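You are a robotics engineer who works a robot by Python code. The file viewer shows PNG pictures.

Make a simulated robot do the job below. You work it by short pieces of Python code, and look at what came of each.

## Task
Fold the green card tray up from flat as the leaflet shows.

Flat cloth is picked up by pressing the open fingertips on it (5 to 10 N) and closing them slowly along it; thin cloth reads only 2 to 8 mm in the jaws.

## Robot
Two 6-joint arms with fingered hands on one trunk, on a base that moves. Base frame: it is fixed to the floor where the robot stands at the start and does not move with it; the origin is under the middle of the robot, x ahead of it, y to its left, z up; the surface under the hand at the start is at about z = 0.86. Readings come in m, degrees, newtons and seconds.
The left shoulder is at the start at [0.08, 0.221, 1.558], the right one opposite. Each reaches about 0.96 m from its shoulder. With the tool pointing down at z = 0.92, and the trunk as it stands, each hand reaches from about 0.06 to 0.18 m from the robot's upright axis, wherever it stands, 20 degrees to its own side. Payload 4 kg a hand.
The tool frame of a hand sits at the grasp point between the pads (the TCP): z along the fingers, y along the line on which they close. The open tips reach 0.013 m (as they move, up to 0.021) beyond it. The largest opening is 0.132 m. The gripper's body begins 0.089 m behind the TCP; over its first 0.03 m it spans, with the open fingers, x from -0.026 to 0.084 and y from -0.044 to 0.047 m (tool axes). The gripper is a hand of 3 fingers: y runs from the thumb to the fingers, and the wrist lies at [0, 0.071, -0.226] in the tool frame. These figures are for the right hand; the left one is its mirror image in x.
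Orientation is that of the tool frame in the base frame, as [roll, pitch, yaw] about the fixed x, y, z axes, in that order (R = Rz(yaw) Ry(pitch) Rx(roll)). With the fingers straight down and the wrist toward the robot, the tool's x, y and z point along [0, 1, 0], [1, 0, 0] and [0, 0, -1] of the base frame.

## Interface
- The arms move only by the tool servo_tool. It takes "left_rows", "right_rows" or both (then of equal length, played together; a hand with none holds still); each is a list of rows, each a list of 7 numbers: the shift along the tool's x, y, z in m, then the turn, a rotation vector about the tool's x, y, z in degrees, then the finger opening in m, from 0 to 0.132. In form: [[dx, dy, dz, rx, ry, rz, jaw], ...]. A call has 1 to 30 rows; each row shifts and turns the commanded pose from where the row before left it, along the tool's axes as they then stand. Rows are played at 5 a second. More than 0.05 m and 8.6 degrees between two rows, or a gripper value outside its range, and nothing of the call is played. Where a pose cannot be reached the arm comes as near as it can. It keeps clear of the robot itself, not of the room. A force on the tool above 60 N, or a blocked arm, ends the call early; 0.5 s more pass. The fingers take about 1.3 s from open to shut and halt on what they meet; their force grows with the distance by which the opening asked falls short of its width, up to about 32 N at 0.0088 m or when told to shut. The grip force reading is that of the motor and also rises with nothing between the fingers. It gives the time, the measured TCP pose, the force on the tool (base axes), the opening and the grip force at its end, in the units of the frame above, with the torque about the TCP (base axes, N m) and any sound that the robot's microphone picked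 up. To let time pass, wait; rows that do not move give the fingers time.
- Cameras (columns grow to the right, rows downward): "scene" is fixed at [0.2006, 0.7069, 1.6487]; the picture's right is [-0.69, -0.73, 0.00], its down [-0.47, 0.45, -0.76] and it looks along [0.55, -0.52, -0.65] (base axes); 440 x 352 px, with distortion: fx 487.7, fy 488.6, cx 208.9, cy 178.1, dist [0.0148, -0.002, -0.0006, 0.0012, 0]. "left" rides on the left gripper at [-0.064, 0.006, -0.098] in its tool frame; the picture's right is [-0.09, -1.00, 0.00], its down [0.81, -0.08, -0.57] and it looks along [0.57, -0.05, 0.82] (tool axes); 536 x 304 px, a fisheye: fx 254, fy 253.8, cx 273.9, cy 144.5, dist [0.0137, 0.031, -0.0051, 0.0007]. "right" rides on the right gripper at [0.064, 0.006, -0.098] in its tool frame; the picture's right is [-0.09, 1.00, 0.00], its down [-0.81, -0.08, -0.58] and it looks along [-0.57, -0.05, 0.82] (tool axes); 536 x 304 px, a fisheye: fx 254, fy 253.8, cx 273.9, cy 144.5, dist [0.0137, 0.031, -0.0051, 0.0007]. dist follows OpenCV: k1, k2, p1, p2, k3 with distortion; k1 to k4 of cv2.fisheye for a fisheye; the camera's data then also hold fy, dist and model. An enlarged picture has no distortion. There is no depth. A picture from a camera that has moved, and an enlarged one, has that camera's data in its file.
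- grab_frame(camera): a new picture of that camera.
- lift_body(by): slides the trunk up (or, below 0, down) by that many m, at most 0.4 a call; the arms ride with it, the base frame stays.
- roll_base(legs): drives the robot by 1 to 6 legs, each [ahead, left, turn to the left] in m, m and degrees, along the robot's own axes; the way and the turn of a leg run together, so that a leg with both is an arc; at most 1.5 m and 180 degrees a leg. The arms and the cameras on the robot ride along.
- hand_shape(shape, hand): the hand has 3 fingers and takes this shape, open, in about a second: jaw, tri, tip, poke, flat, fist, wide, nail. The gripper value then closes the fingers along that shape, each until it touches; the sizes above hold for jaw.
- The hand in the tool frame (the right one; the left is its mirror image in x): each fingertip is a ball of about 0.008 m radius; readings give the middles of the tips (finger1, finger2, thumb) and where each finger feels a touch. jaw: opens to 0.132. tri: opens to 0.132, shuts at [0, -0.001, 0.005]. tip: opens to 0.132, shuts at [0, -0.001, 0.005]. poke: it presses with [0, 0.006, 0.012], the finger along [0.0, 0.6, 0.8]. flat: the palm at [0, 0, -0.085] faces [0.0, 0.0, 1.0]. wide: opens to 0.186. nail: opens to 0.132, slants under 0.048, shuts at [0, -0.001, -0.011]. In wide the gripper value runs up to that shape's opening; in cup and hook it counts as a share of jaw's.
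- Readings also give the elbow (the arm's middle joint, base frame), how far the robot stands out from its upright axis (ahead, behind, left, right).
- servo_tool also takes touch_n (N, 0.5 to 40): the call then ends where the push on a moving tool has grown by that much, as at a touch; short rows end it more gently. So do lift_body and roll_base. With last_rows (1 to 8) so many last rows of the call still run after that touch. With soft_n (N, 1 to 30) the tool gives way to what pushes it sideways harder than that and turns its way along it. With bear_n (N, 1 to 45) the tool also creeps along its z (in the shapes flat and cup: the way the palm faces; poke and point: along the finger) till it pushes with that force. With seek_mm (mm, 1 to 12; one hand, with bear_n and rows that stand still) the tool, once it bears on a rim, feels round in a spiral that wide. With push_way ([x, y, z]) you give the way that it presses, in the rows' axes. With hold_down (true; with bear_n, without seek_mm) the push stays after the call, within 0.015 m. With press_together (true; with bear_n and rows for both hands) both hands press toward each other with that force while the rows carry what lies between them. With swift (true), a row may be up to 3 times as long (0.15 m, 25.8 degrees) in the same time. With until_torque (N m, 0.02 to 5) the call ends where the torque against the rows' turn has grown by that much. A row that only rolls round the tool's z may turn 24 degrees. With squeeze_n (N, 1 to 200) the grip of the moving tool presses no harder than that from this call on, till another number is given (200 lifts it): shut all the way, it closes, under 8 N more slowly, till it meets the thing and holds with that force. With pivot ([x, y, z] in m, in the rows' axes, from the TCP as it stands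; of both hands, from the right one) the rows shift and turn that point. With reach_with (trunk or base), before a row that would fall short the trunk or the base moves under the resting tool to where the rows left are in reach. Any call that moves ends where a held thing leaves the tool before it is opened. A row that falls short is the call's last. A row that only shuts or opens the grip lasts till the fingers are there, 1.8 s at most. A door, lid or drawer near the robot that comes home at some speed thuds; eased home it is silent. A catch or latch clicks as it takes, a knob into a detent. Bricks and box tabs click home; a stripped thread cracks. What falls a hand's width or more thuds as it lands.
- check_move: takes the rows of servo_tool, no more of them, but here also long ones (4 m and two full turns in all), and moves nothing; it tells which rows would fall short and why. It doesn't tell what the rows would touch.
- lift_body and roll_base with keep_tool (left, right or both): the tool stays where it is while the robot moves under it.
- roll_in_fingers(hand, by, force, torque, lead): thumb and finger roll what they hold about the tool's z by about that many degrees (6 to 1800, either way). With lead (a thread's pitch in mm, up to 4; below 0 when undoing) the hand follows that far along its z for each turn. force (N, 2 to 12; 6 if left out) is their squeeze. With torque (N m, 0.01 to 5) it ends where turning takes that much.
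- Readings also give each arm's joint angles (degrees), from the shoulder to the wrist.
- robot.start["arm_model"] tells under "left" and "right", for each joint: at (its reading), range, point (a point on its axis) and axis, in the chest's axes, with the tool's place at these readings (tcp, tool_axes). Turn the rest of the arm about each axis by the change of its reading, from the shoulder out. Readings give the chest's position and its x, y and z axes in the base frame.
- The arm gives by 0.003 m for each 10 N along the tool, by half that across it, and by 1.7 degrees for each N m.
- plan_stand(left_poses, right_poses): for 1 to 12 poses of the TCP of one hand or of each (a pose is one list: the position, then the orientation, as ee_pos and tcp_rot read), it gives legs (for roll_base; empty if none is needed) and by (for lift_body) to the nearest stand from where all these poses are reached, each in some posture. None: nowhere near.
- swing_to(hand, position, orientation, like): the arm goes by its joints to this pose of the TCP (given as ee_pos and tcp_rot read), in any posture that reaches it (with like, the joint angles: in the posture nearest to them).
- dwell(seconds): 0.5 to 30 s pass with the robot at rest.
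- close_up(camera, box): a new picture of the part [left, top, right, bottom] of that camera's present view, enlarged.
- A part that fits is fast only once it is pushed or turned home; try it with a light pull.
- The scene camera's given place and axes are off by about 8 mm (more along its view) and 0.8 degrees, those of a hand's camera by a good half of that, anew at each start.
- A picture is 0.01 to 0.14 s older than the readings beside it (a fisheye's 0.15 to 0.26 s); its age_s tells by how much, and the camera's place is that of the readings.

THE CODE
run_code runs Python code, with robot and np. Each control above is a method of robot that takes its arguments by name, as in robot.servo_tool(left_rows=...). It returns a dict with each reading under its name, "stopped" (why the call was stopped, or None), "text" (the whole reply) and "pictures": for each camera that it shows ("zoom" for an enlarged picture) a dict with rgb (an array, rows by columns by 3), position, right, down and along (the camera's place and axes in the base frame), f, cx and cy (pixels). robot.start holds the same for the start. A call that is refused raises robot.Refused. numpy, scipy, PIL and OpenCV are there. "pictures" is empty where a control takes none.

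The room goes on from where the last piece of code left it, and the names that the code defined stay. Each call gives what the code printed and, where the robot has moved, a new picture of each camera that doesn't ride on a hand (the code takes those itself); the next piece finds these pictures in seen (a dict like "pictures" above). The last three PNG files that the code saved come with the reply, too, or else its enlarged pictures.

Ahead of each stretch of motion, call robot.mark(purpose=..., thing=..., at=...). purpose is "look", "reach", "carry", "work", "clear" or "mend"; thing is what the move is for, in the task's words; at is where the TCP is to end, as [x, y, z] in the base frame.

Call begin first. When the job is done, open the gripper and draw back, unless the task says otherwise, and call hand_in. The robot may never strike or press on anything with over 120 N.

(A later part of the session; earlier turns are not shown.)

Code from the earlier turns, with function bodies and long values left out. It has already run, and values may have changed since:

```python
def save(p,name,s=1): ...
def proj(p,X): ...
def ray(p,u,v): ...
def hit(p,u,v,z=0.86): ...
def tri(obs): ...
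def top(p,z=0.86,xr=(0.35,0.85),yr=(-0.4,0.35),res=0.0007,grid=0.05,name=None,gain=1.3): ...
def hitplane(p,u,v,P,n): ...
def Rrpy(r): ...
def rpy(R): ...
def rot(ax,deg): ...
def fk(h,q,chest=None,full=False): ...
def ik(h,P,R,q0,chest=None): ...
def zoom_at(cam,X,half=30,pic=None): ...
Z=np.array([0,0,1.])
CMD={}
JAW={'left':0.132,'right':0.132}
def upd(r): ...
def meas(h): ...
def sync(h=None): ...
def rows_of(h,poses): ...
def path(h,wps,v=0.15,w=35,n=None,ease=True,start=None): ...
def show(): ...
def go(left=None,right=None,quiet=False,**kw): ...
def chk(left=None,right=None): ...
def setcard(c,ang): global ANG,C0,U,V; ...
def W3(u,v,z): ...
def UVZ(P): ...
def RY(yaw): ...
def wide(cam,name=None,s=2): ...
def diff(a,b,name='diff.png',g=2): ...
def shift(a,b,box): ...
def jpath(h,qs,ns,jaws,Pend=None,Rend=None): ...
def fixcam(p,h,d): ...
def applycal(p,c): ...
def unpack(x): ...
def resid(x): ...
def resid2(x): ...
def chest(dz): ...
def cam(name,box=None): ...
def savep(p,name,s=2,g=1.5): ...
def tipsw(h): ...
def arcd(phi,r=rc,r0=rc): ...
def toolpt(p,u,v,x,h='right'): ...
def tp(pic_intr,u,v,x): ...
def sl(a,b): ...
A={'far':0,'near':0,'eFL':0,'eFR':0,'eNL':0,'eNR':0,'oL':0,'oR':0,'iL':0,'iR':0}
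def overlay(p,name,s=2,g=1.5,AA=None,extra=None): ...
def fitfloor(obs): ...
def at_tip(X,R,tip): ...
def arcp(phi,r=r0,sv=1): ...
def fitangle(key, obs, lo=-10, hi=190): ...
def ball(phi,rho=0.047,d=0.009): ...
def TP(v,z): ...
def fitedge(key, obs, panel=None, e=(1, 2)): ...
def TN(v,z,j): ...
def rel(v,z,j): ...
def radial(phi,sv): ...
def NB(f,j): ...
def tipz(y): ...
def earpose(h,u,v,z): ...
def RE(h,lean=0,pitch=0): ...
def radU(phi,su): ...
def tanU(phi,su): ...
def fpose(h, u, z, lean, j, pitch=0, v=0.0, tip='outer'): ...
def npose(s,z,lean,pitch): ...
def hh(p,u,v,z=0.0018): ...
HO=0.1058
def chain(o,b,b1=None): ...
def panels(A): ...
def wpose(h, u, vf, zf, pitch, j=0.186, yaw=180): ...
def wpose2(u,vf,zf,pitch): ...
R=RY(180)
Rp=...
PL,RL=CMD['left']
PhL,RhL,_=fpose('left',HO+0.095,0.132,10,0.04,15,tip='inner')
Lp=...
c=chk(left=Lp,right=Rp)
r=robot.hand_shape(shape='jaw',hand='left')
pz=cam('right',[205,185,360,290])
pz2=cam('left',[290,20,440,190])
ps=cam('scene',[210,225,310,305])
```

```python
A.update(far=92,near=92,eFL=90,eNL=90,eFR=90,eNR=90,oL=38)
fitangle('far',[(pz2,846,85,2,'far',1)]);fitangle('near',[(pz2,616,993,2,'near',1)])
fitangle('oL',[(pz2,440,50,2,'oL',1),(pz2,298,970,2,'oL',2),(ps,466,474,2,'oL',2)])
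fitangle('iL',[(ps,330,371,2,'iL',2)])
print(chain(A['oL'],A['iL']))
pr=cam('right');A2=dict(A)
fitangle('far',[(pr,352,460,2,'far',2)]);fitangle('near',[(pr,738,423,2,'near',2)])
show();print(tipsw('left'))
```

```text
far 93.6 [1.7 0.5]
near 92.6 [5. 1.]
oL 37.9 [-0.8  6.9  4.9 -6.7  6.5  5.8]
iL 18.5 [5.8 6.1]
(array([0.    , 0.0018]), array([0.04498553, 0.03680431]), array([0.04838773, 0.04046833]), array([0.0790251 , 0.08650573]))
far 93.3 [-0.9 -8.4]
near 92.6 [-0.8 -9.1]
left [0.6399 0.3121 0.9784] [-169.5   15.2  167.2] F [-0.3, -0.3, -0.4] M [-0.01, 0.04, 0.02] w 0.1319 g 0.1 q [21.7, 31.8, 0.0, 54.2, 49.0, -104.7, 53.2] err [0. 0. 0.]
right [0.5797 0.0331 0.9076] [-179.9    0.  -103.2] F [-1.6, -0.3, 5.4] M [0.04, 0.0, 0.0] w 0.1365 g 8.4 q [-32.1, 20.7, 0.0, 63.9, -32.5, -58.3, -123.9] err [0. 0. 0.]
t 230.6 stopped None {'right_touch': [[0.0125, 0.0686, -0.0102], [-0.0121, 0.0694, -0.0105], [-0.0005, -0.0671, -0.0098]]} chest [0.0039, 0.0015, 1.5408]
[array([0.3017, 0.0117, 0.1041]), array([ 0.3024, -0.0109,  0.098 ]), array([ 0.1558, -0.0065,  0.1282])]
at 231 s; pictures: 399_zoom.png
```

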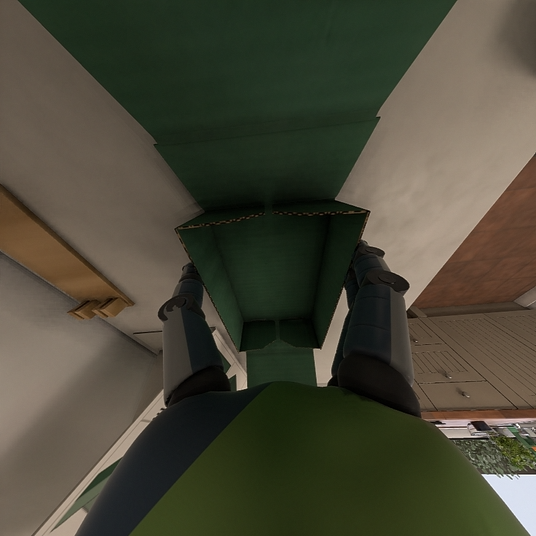

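```python
j=0.04
def ip(h,s,z,le,j=0.04,pi=15): return fpose(h,HO+s,z,le,j,pi,tip='inner')
L1=path('left',[ip('left',0.103,0.108,11,0.055),ip('left',0.102,0.078,12),ip('left',0.094,0.069,12)],v=0.08)
L2=path('left',[ip('left',0.075,0.080,12),ip('left',0.045,0.090,12),ip('left',0.015,0.095,12),ip('left',-0.010,0.095,12),ip('left',-0.028,0.089,12)],v=0.06,start=L1[-1])
print(len(L1),len(L2));c=chk(left=L1+L2)
if 'every row' in c['text']:
    robot.mark(purpose="work",thing="left inner wall of the green card tray",at=L2[-1][0].tolist())
    go(left=L1+L2)
    print(tipsw('left'))
    A.update(oL=90,iL=60)
    ps=cam('scene');pl=cam('left');pr=cam('right')
    overlay(ps,'a.png',s=2);overlay(pl,'b.png',s=2);overlay(pr,'c.png',s=2)
```

```text
9 13
every row is in reach
left fingertips at the last pose, as now bent (base frame): [[0.65, 0.256, 0.929], [0.627, 0.262, 0.923], [0.597, 0.119, 0.956]]
left [0.6168 0.1913 0.9463] [-168.7   14.9  166.4] F [0.3, 1.5, 1.3] M [-0.05, -0.02, 0.0] w 0.0405 g 0.1 q [10.3, 22.6, 0.0, 63.1, 51.7, -97.1, 60.2] err [ 0.1  0.4 -0.7]
right [0.5798 0.0331 0.9076] [-179.9    0.  -103.2] F [-2.3, -0.3, 6.3] M [0.03, 0.04, 0.03] w 0.1364 g 8.1 q [-32.1, 20.7, 0.0, 63.8, -32.5, -58.3, -123.8] err [0.1 0.  0. ]
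t 235.4 stopped None {'left_touch': [None, None, [0.0053, -0.0309, 0.0145]], 'right_touch': [[0.0122, 0.0694, -0.0089], [-0.0118, 0.0687, -0.0103], [0.0002, -0.0675, -0.0105]], "left joints allow a turn about the tool's z of": [240.0, -100.0]} chest [0.0037, 0.0013, 1.5408]
[array([0.1336, 0.0153, 0.079 ]), array([ 0.1342, -0.0088,  0.0734]), array([ 0.0784, -0.0002,  0.0878])]
at 236 s; pictures: scene, a.png, b.png, c.png
```

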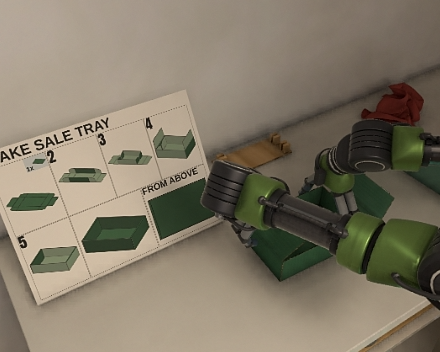

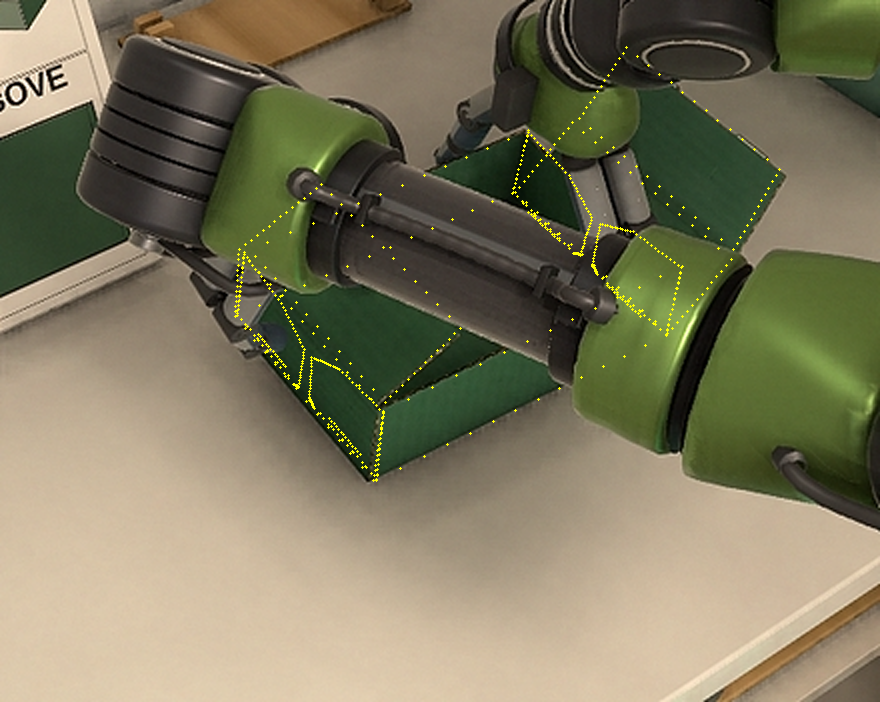

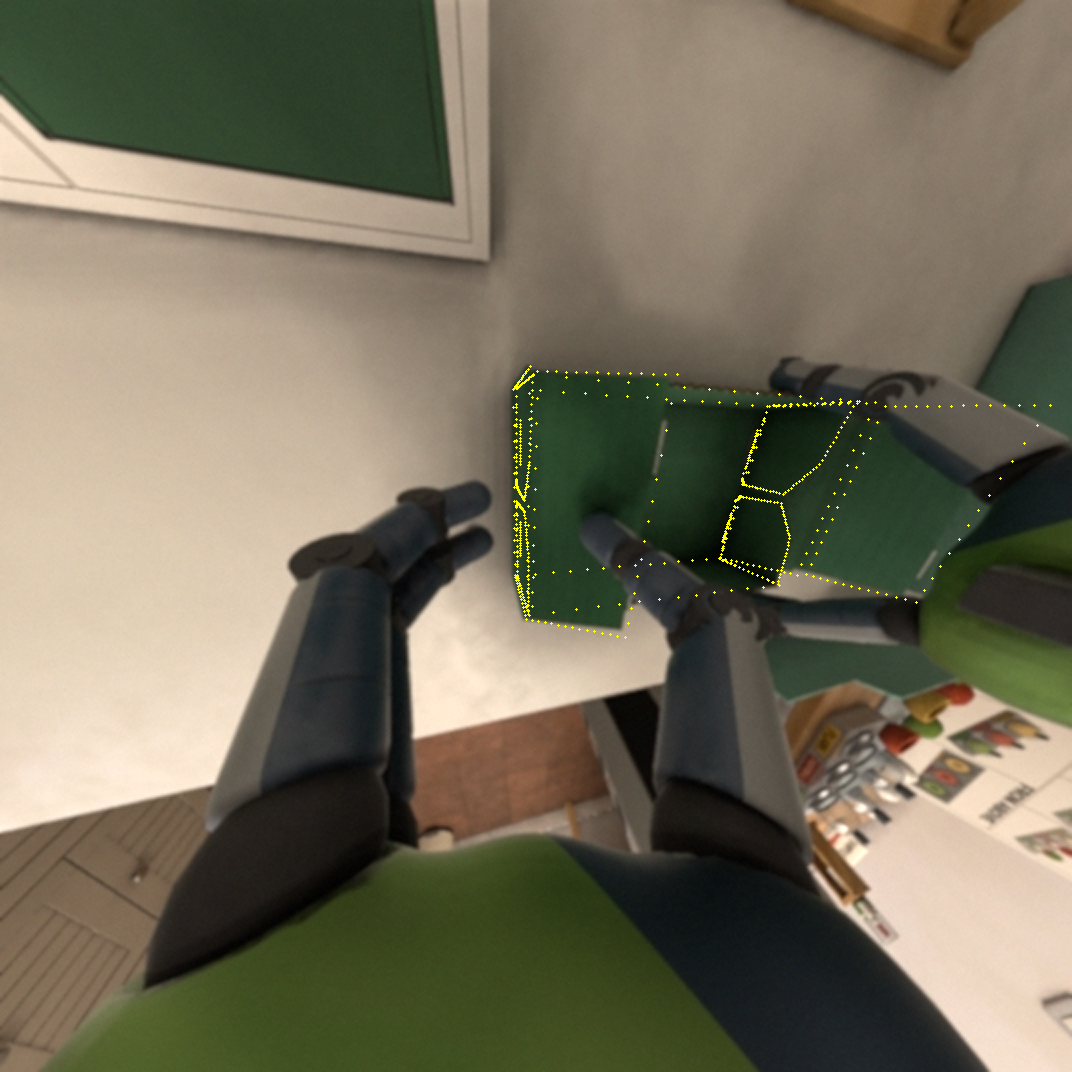

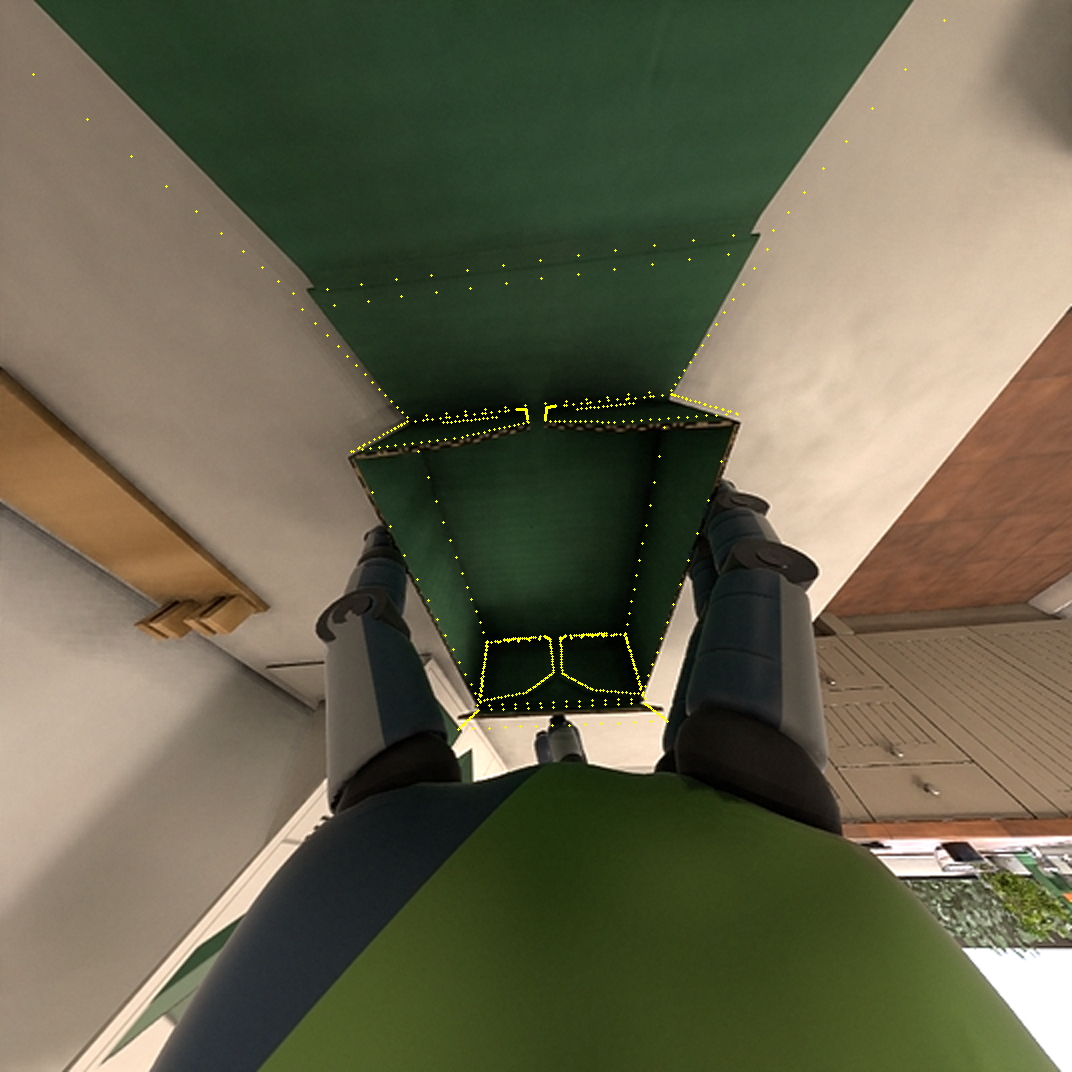

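```python
L3=path('left',[ip('left',-0.041,0.074,12),ip('left',-0.0445,0.055,11),ip('left',-0.0445,0.036,7)],v=0.03)
c=chk(left=L3);print(len(L3))
if 'every row' in c['text']:
    robot.mark(purpose="work",thing="left inner wall of the green card tray",at=L3[-1][0].tolist())
    go(left=L3,touch_n=7)
    print(tipsw('left'))
    A.update(oL=90,iL=132)
    ps=cam('scene');pl=cam('left',[150,20,400,270]);pr=cam('right',[190,170,380,300])
    overlay(ps,'a.png',s=2);overlay(pl,'b.png',s=2,g=2.0);overlay(pr,'c.png',s=2,g=2.0)
```

```text
every row is in reach
left fingertips at the last pose, as now bent (base frame): [[0.632, 0.198, 0.89], [0.61, 0.204, 0.884], [0.606, 0.145, 0.894]]
12
left [0.6128 0.1752 0.8952] [-173.    15.1  166.7] F [-0.4, -1.9, 1.3] M [-0.06, 0.02, 0.01] w 0.0397 g 0.0 q [7.0, 21.8, 0.0, 57.1, 48.3, -87.7, 57.0] err [ 0.5  0.2 -1.2]
right [0.5801 0.033  0.9077] [-179.9    0.  -103.2] F [-0.8, 0.2, 5.6] M [-0.03, 0.04, 0.07] w 0.1363 g 8.2 q [-32.1, 20.8, 0.0, 63.8, -32.5, -58.3, -123.8] err [ 0.4 -0.1  0.1]
t 238.6 stopped None {'left_touch': [None, None, [0.0026, -0.024, 0.009]], 'right_touch': [[0.0121, 0.0691, -0.0092], [-0.0118, 0.0693, -0.0097], [-0.0001, -0.0668, -0.0095]], "left joints allow a turn about the tool's z of": [250.0, -100.0]} chest [0.0034, 0.0018, 1.5416]
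[array([0.1179, 0.0145, 0.0299]), array([ 0.1182, -0.0097,  0.0242]), array([ 0.0611, -0.0002,  0.0347])]
at 239 s; pictures: scene, a.png, b.png, c.png
```

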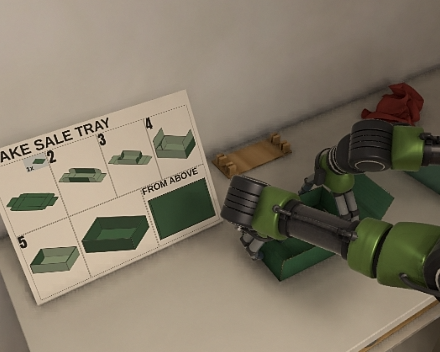

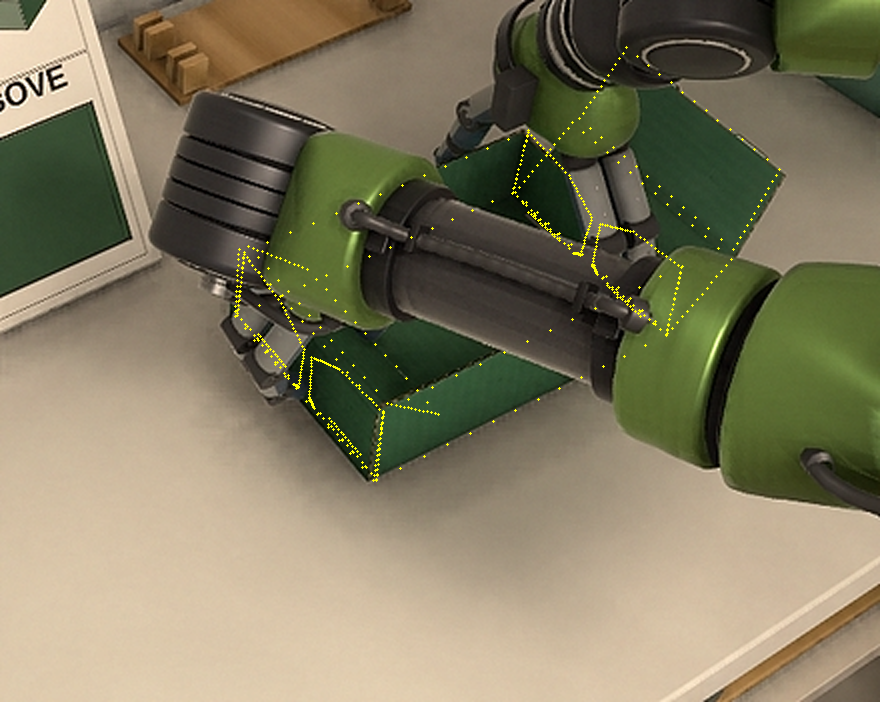

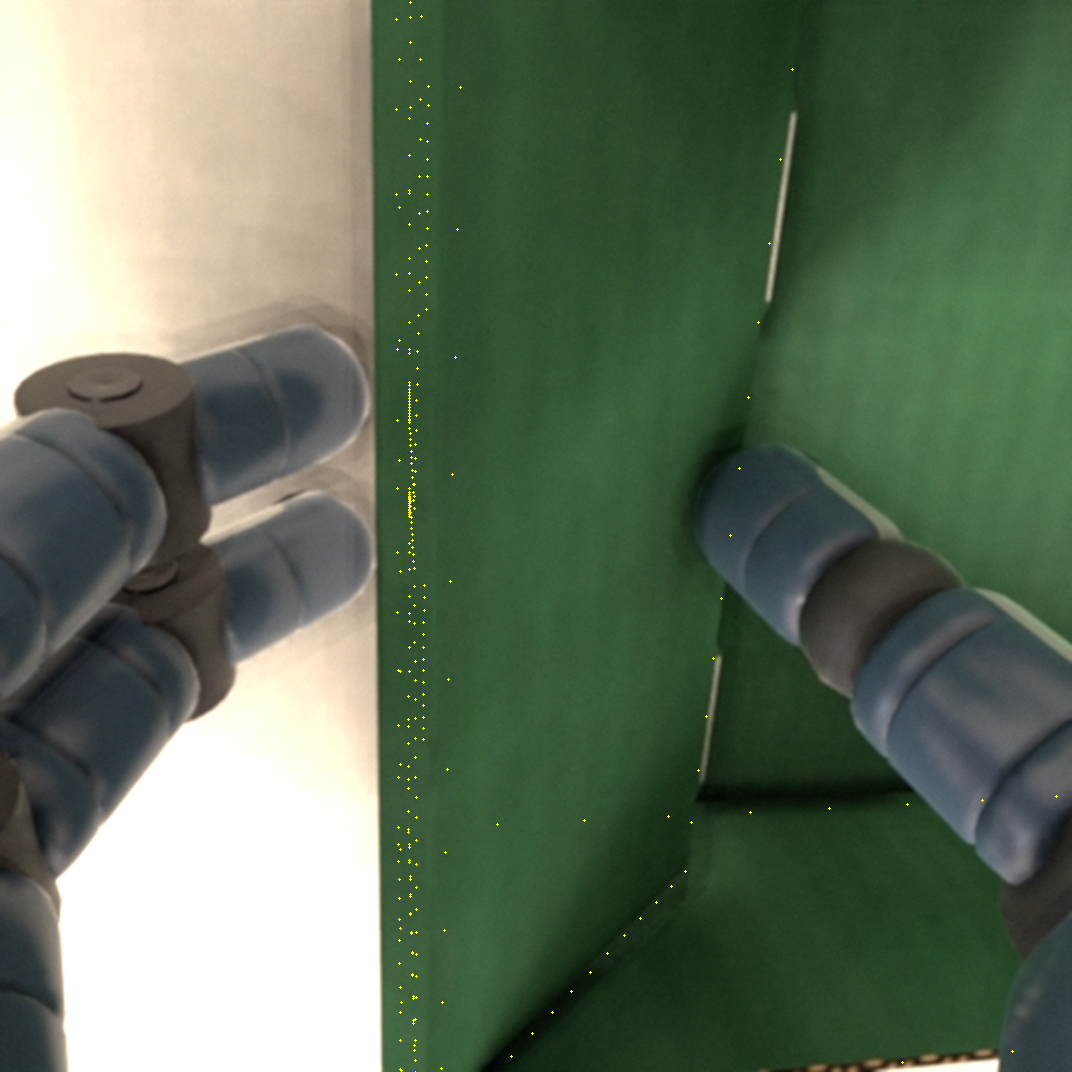

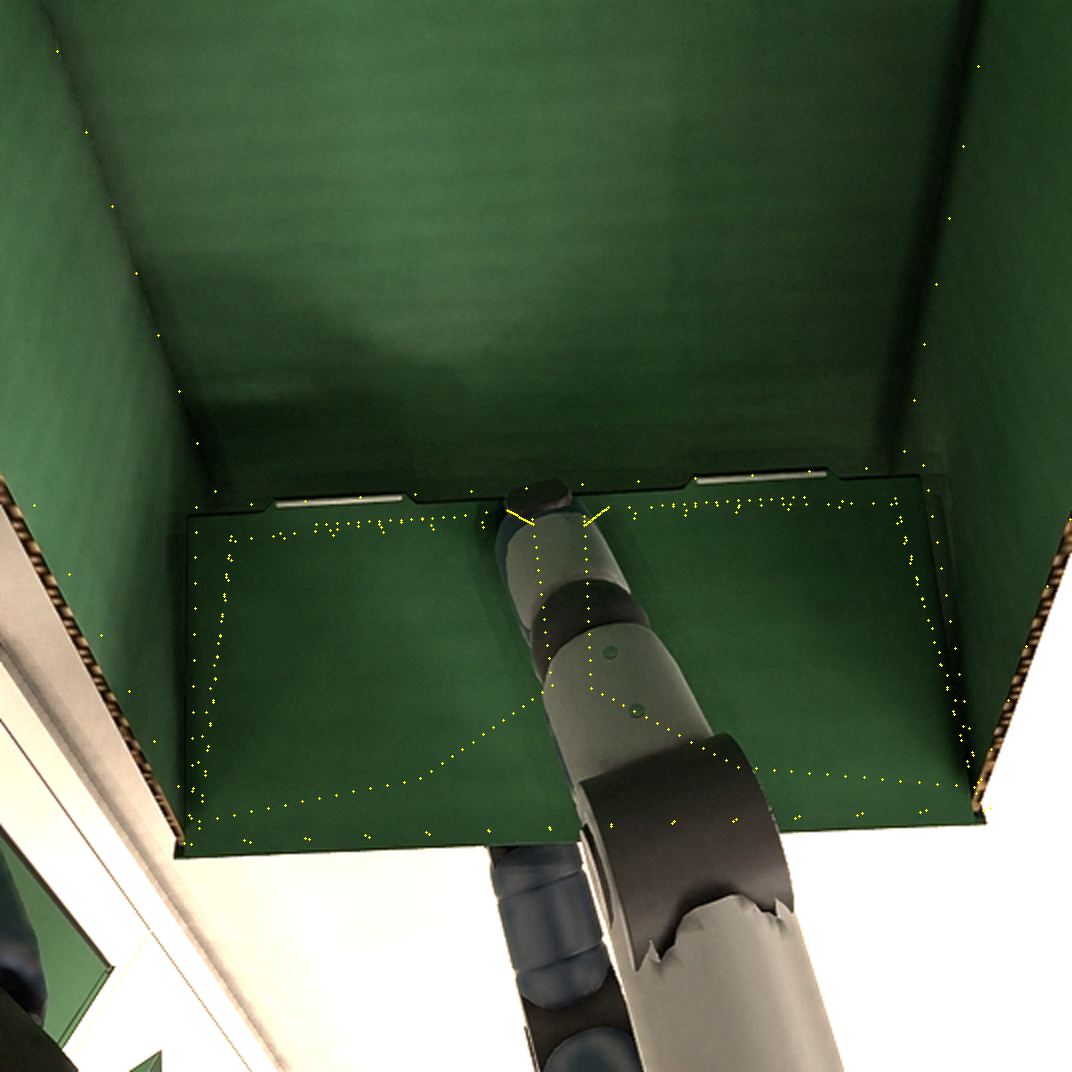

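```python
def op(h,s,z,le,j,pi=15): return fpose(h,HO+s,z,le,j,pi,tip='outer')
L4=[op('left',s,z,le,j) for s,z,le,j in[(0.0115,0.0255,6,0.035),(0.011,0.024,5,0.029),(0.011,0.023,4,0.023),(0.011,0.0225,3,0.017),(0.011,0.0225,2,0.012),(0.011,0.0225,1,0.007),(0.011,0.0225,1,0.0),(0.011,0.0225,1,0.0)]]
robot.mark(purpose="work",thing="left inner wall of the green card tray",at=L4[-1][0].tolist())
r=go(left=L4,squeeze_n=10)
print(r['text'][-900:])
print(tipsw('left'))
A.update(oL=90,iL=178)
ps=cam('scene');pl=cam('left',[150,20,400,270]);pr=cam('right',[190,170,380,300])
overlay(ps,'a.png',s=2);savep(pl,'b.png',s=2,g=2.0);savep(pr,'c.png',s=2,g=2.0)
```

```text
left [0.6154 0.1923 0.8859] [-179.2   15.1  166.5] F [-0.8, -2.8, 0.2] M [-0.01, 0.04, 0.0] w 0.019 g 10.6 q [6.5, 20.5, 0.0, 59.0, 43.3, -84.3, 58.0] err [ 0.1 -0.8 -1.6]
right [0.5803 0.0324 0.9071] [-1.799e+02  1.000e-01 -1.032e+02] F [0.0, 0.7, 5.3] M [-0.03, 0.04, -0.02] w 0.1363 g 7.9 q [-32.1, 20.8, 0.0, 63.8, -32.5, -58.3, -123.8] err [ 0.6 -0.7 -0.5]
t 240.8 stopped None {'left_touch': [None, None, [0.0001, -0.0051, 0.0012]], 'right_touch': [[0.0119, 0.0687, -0.0104], [-0.0126, 0.0696, -0.0094], [0.0001, -0.067, -0.01]], "left joints allow a turn about the tool's z of": [250.0, -100.0]} chest [0.0037, 0.0017, 1.5416]
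es: [6.5, 20.5, 0.0, 59.0, 43.3, -84.3, 58.0]
left_elbow: [0.2461, 0.241, 1.203]
right_ee_pos: [0.5803, 0.0324, 0.9071]
right_tcp_rot: [-179.9, 0.1, -103.2]
right_contact_force: [0.0, 0.7, 5.3]
right_moment: [-0.03, 0.04, -0.02]
right_width: 0.1363
right_finger_force: 7.9
right_shape: wide
right_fingertips: [[0.0119, 0.0769, 0.0042], [-0.012, 0.0769, 0.0039], [0.0002, -0.0788, 0.0021]]
right_touch: [[0.0119, 0.0687, -0.0104], [-0.0126, 0.0696, -0.0094], [0.0001, -0.067, -0.01]]
right_joint angles: [-32.1, 20.8, 0.0, 63.8, -32.5, -58.3, -123.8]
right_elbow: [0.2229, -0.1301, 1.2048]
left joints allow a turn about the tool's z of: [250.0, -100.0]
trunk travel left (down, up): [-0.794, 0.046]
robot x, y, heading: [-0.001, 0.0042, 0.1]
stands out: [0.673, 0.29, 0.339, 0.319]
chest position: [0.0037, 0.0017, 1.5416]
chest axes: [[1.0, 0.0, -0.0022], [0.0, 1.0, -0.0006], [0.0022, 0.0006, 1.0]]
[array([0.1203, 0.012 , 0.026 ]), array([ 0.119 , -0.0114,  0.0198]), array([ 0.0952, -0.0003,  0.025 ])]
at 241 s; pictures: scene, a.png, b.png, c.png
```

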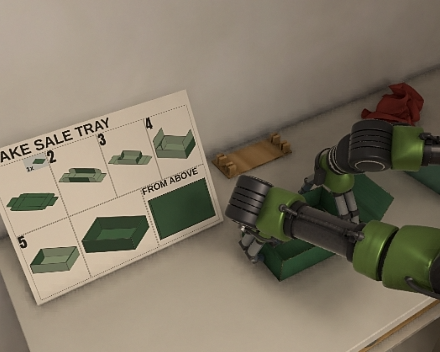

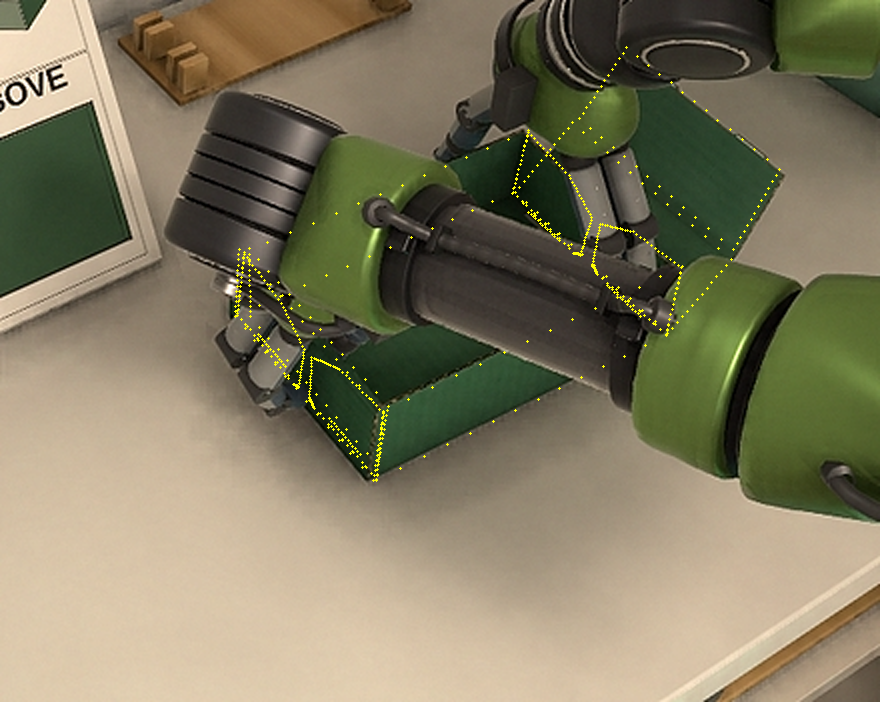

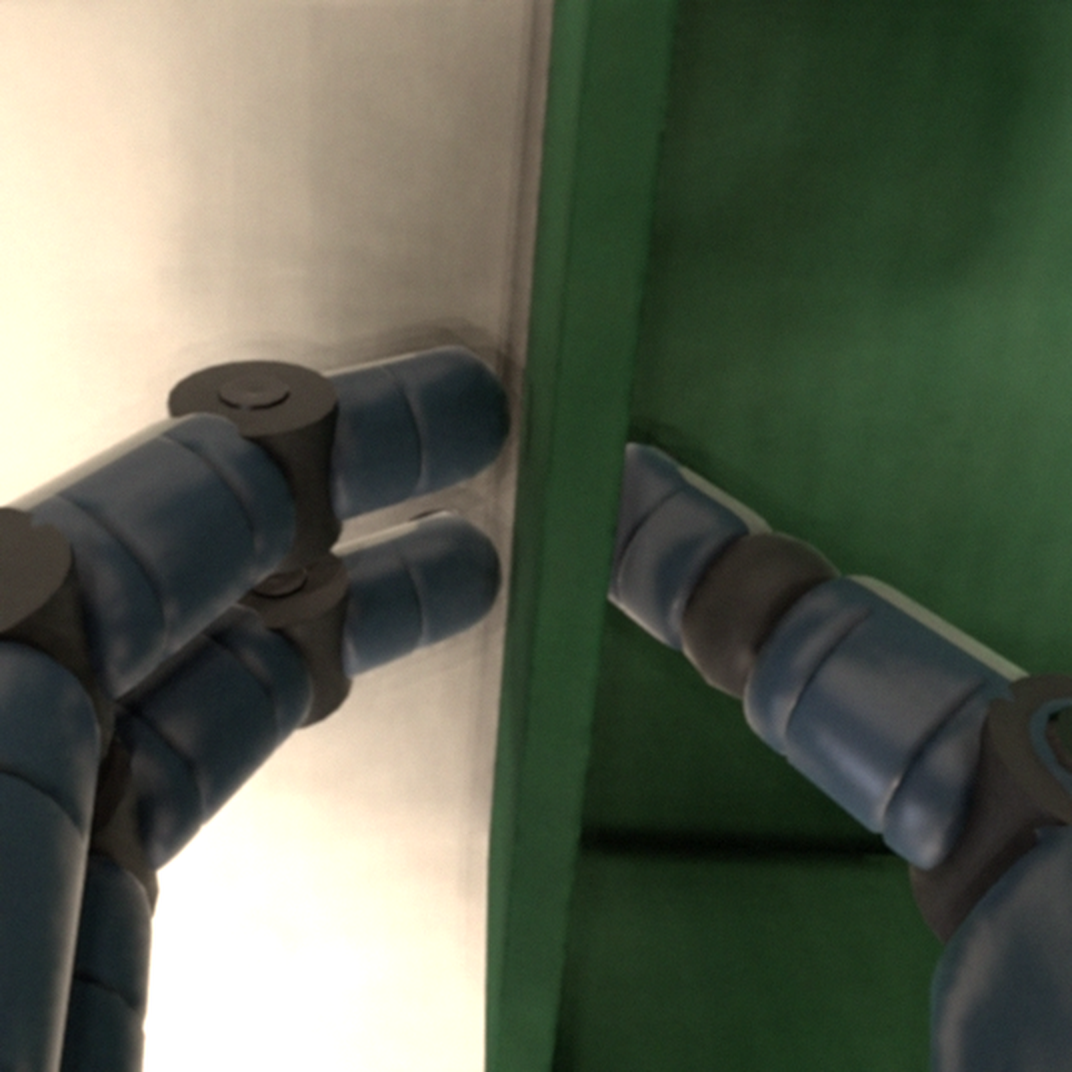

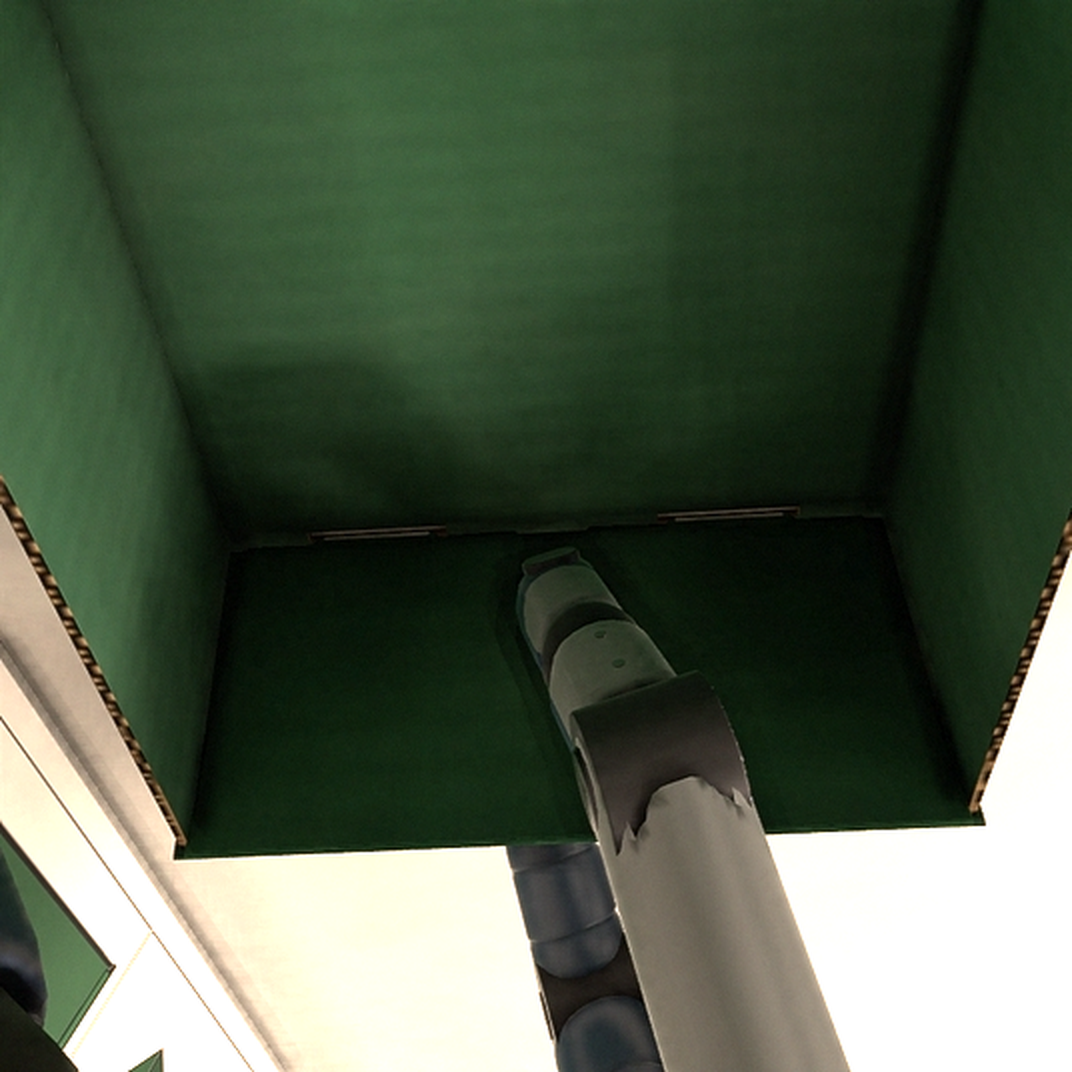

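```python
print(r['text'][:700])
pr1=cam('right',[235,205,295,255]);savep(pr1,'a.png',s=2,g=4.0)
pl1=cam('left',[220,0,330,110]);savep(pl1,'b.png',s=2,g=2.5)
ps1=cam('scene',[265,245,315,285]);savep(ps1,'c.png',s=2,g=2.5)
```

```text
time_s: 240.8
left_ee_pos: [0.6154, 0.1923, 0.8859]
left_tcp_rot: [-179.2, 15.1, 166.5]
left_contact_force: [-0.8, -2.8, 0.2]
left_moment: [-0.01, 0.04, 0.0]
left_width: 0.019
left_finger_force: 10.6
left_shape: jaw
left_fingertips: [[-0.0125, 0.0123, 0.0031], [0.0117, 0.0109, 0.003], [-0.0005, -0.0129, 0.0012]]
left_touch: [-, -, [0.0001, -0.0051, 0.0012]]
left_joint angles: [6.5, 20.5, 0.0, 59.0, 43.3, -84.3, 58.0]
left_elbow: [0.2461, 0.241, 1.203]
right_ee_pos: [0.5803, 0.0324, 0.9071]
right_tcp_rot: [-179.9, 0.1, -103.2]
right_contact_force: [0.0, 0.7, 5.3]
right_moment: [-0.03, 0.04, -0.02]
right_width: 0.1363
right_finger_force: 7.9
right_shape: wide
right_fingertips: [[0.0119, 0.0769
at 241 s; pictures: a.png, b.png, c.png
```

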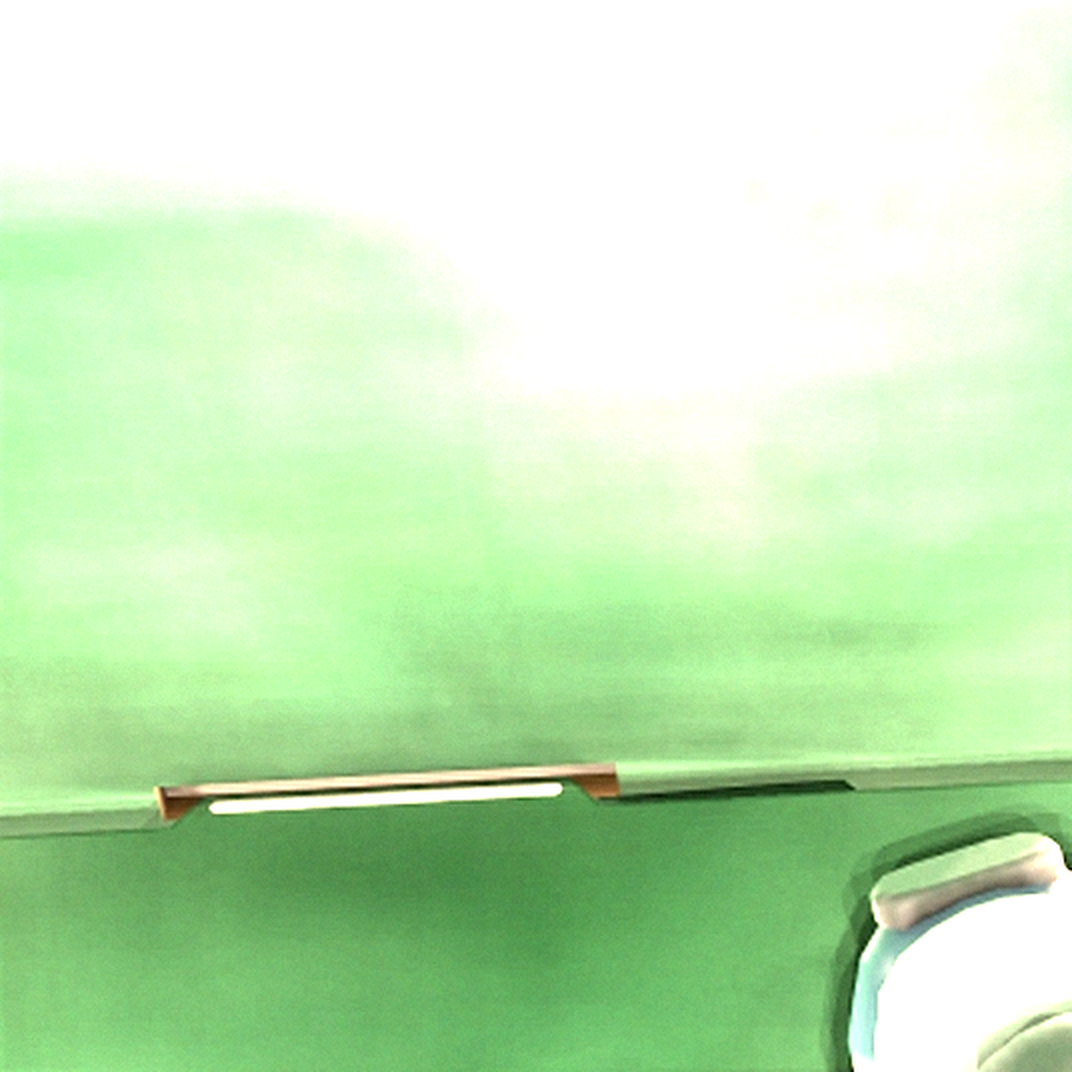

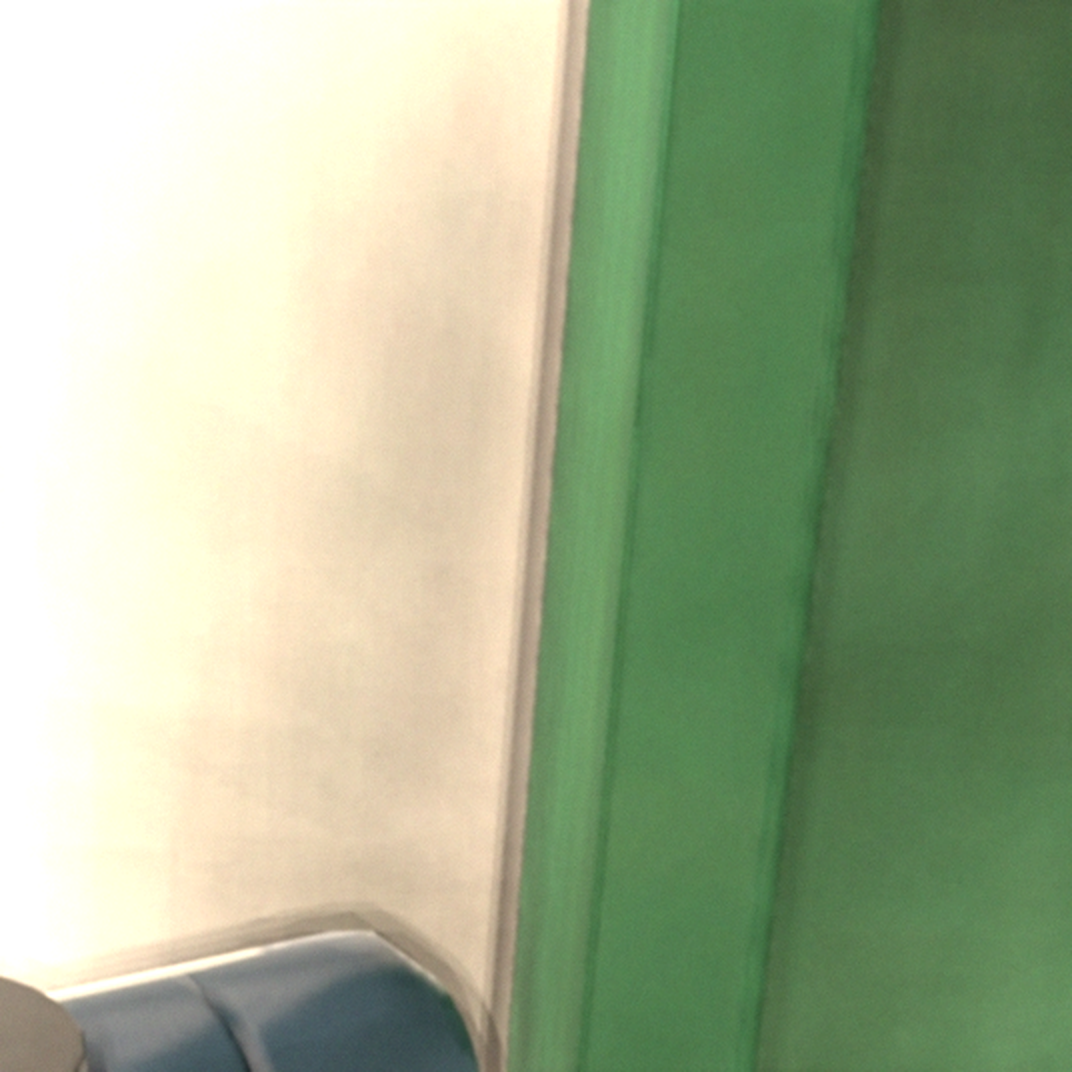

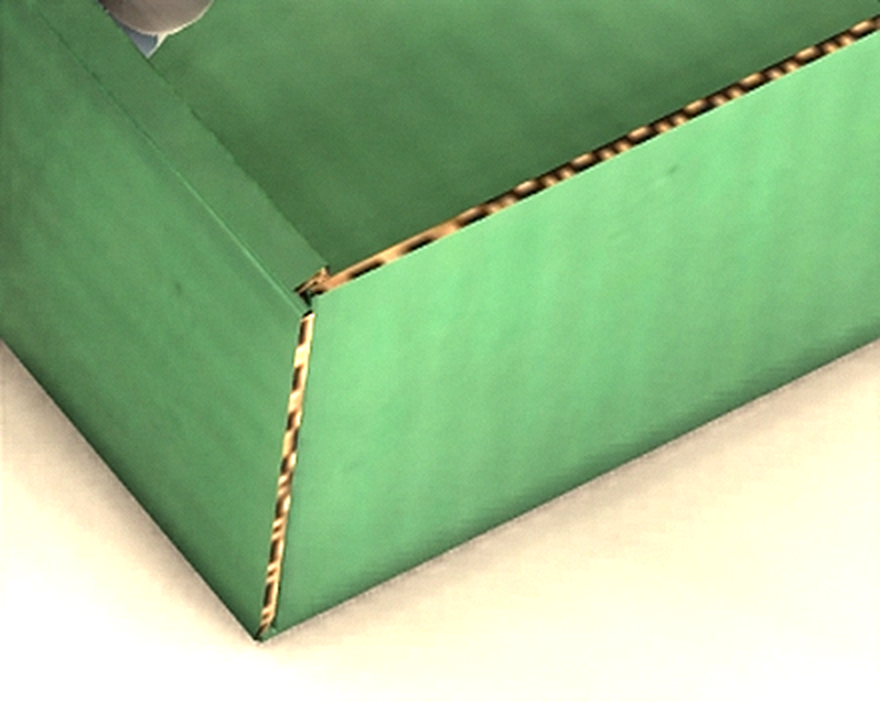

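```python
P,R=CMD['left']
P1=P-U*0.002
L5=[(P1,R,0.0)]*3+[(P1-Z*d,R,0.0) for d in np.linspace(0.002,0.016,11)]+[(P1-Z*0.016,R,0.0)]*2
robot.mark(purpose="work",thing="left inner wall's tabs (press home)",at=L5[-1][0].tolist())
r=go(left=L5,squeeze_n=26)
print([l for l in r['text'].split('\n') if 'sound' in l or 'click' in l or 'hear' in l])
print(tipsw('left'))
pr1=cam('right',[235,205,295,255]);savep(pr1,'a.png',s=2,g=2.5)
ps1=cam('scene',[265,245,315,285]);savep(ps1,'c.png',s=2,g=2.5)
```

```text
left [0.6169 0.1903 0.8817] [-179.6   15.4  166.5] F [-6.8, -1.8, 28.9] M [0.03, -0.02, -0.01] w 0.0105 g 26.1 q [6.2, 21.4, 0.0, 56.6, 43.2, -82.9, 57.1] err [ 2.1 -0.9 10.2]
right [0.5795 0.0332 0.908 ] [-1.800e+02  1.000e-01 -1.033e+02] F [2.3, 2.3, 2.7] M [-0.01, 0.1, -0.02] w 0.1358 g 8.5 q [-31.9, 21.3, 0.0, 62.7, -32.5, -57.9, -123.6] err [-0.2  0.1  0.4]
t 244.4 stopped None {'left_mean force': [-7.52, -1.3, 29.22], 'left_touch': [[-0.0121, 0.0026, 0.0034], [0.0125, 0.0031, 0.0028], [0.0003, -0.0036, 0.0008]], 'right_mean force': [2.85, 2.86, 2.69], 'right_touch': [[0.012, 0.0673, -0.0102], [-0.0116, 0.0682, -0.0102], [-0.0003, -0.0674, -0.0104]], "left joints allow a turn about the tool's z of": [250.0, -90.0]} chest [-0.0002, 0.0, 1.5424]
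[]
[array([0.1146, 0.0129, 0.0223]), array([ 0.1143, -0.0094,  0.0155]), array([0.0967, 0.0013, 0.0211])]
at 244 s; pictures: scene, a.png, c.png
```

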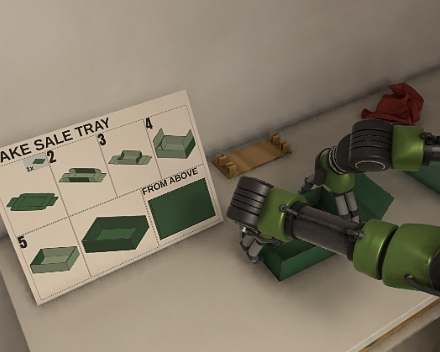

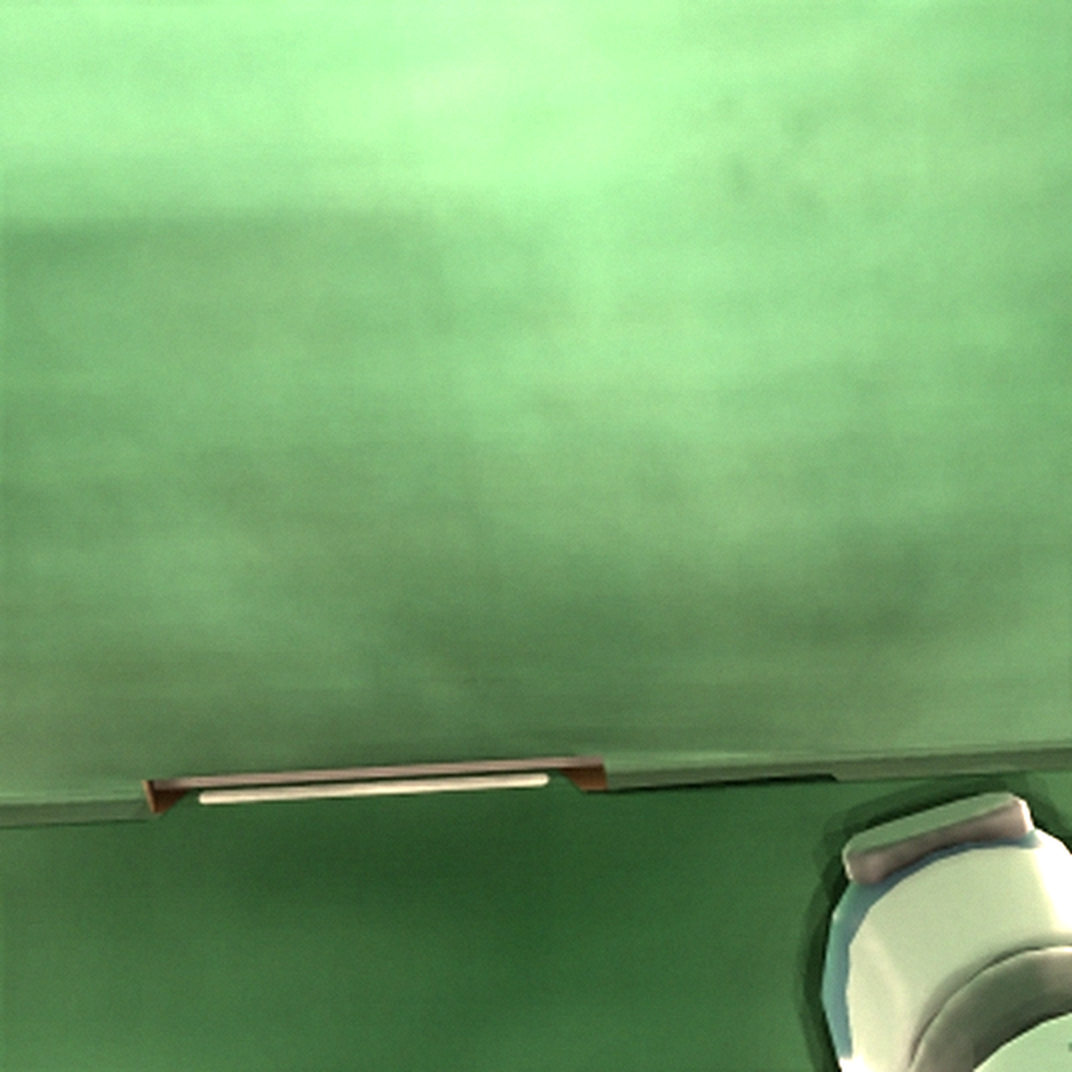

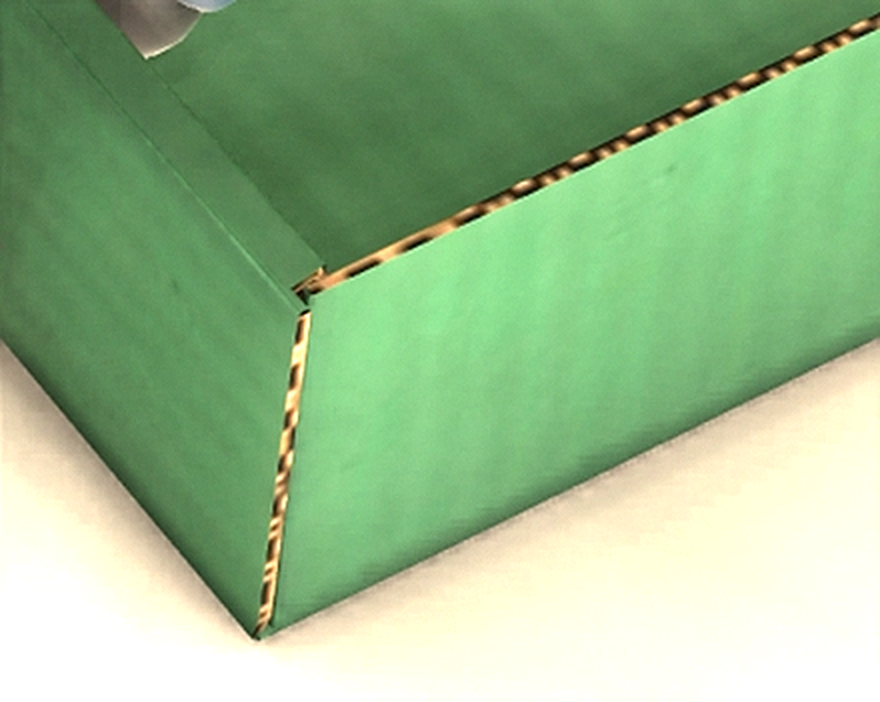

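```python
def presspose(h,u,v,z,lean,j=0.132,pitch=0):
    # right hand: fingers (left digit) on the left rim, wrist leaning right
    R=rot(U,-pitch)@rot(V,lean)@RY(90)
    return (at_tip(W3(u,v,z),R,[0,j/2+0.008,0.005]),R,j)
for le in(15,20):
  for pi in(0,8):
    P,R,_=presspose('right',0.101,0.047,0.07,le,pitch=pi)
    q,e=ik('right',P,R,[-35,30,0,60,-30,-100,-50]);print(le,pi,P.round(3),q.round(0),round(e,1),UVZ(P+R@np.array([0,-0.075,0.004])).round(3))
sync('right');P0,R0=CMD['right']
Ph,Rh,_=presspose('right',0.092,0.047,0.088,20)
Rp=[(P0,R0,0.15),(P0+Z*0.008,R0,0.16)]+path('right',[(P0+Z*0.04,R0,0.155),(W3(-0.035,0.02,0.10),rot(V,6)@RY(135),0.132),(W3(-0.005,0.045,0.088),rot(V,15)@RY(92),0.132),(Ph,Rh,0.132)],start=(P0+Z*0.008,R0,0.16),v=0.12,w=36)
print(len(Rp));c=chk(right=Rp+[presspose('right',0.101,0.047,0.072,20),presspose('right',0.101,0.047,0.06,20)])
```

```text
15 0 [0.644 0.104 0.916] [-30.  52.   0.  12. -18. -76. -40.] 34.2 [-0.043  0.047  0.032]
15 8 [0.646 0.103 0.916] [-32.  52.   0.  12. -23. -74. -34.] 22.2 [-0.043  0.052  0.033]
20 0 [0.644 0.105 0.909] [-29.  51.   0.  12. -15. -73. -41.] 29.2 [-0.039  0.047  0.02 ]
20 8 [0.647 0.104 0.91 ] [-31.  51.   0.  12. -21. -70. -36.] 17.1 [-0.039  0.054  0.02 ]
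20
right hand would fall short: row 18, 19, 20, 21, 22 (row 18: the arm is stretched; short by 0.008 m and 3.0 degrees; the last pose is in reach with the trunk moved by -0.1 m; with reach_with the robot looks for a place from which the rows are in reach)
right fingertips at the last pose, as now bent (base frame): [[0.647, 0.176, 0.919], [0.671, 0.171, 0.919], [0.626, 0.03, 0.869]]
at 244 s; pictures: scene
```

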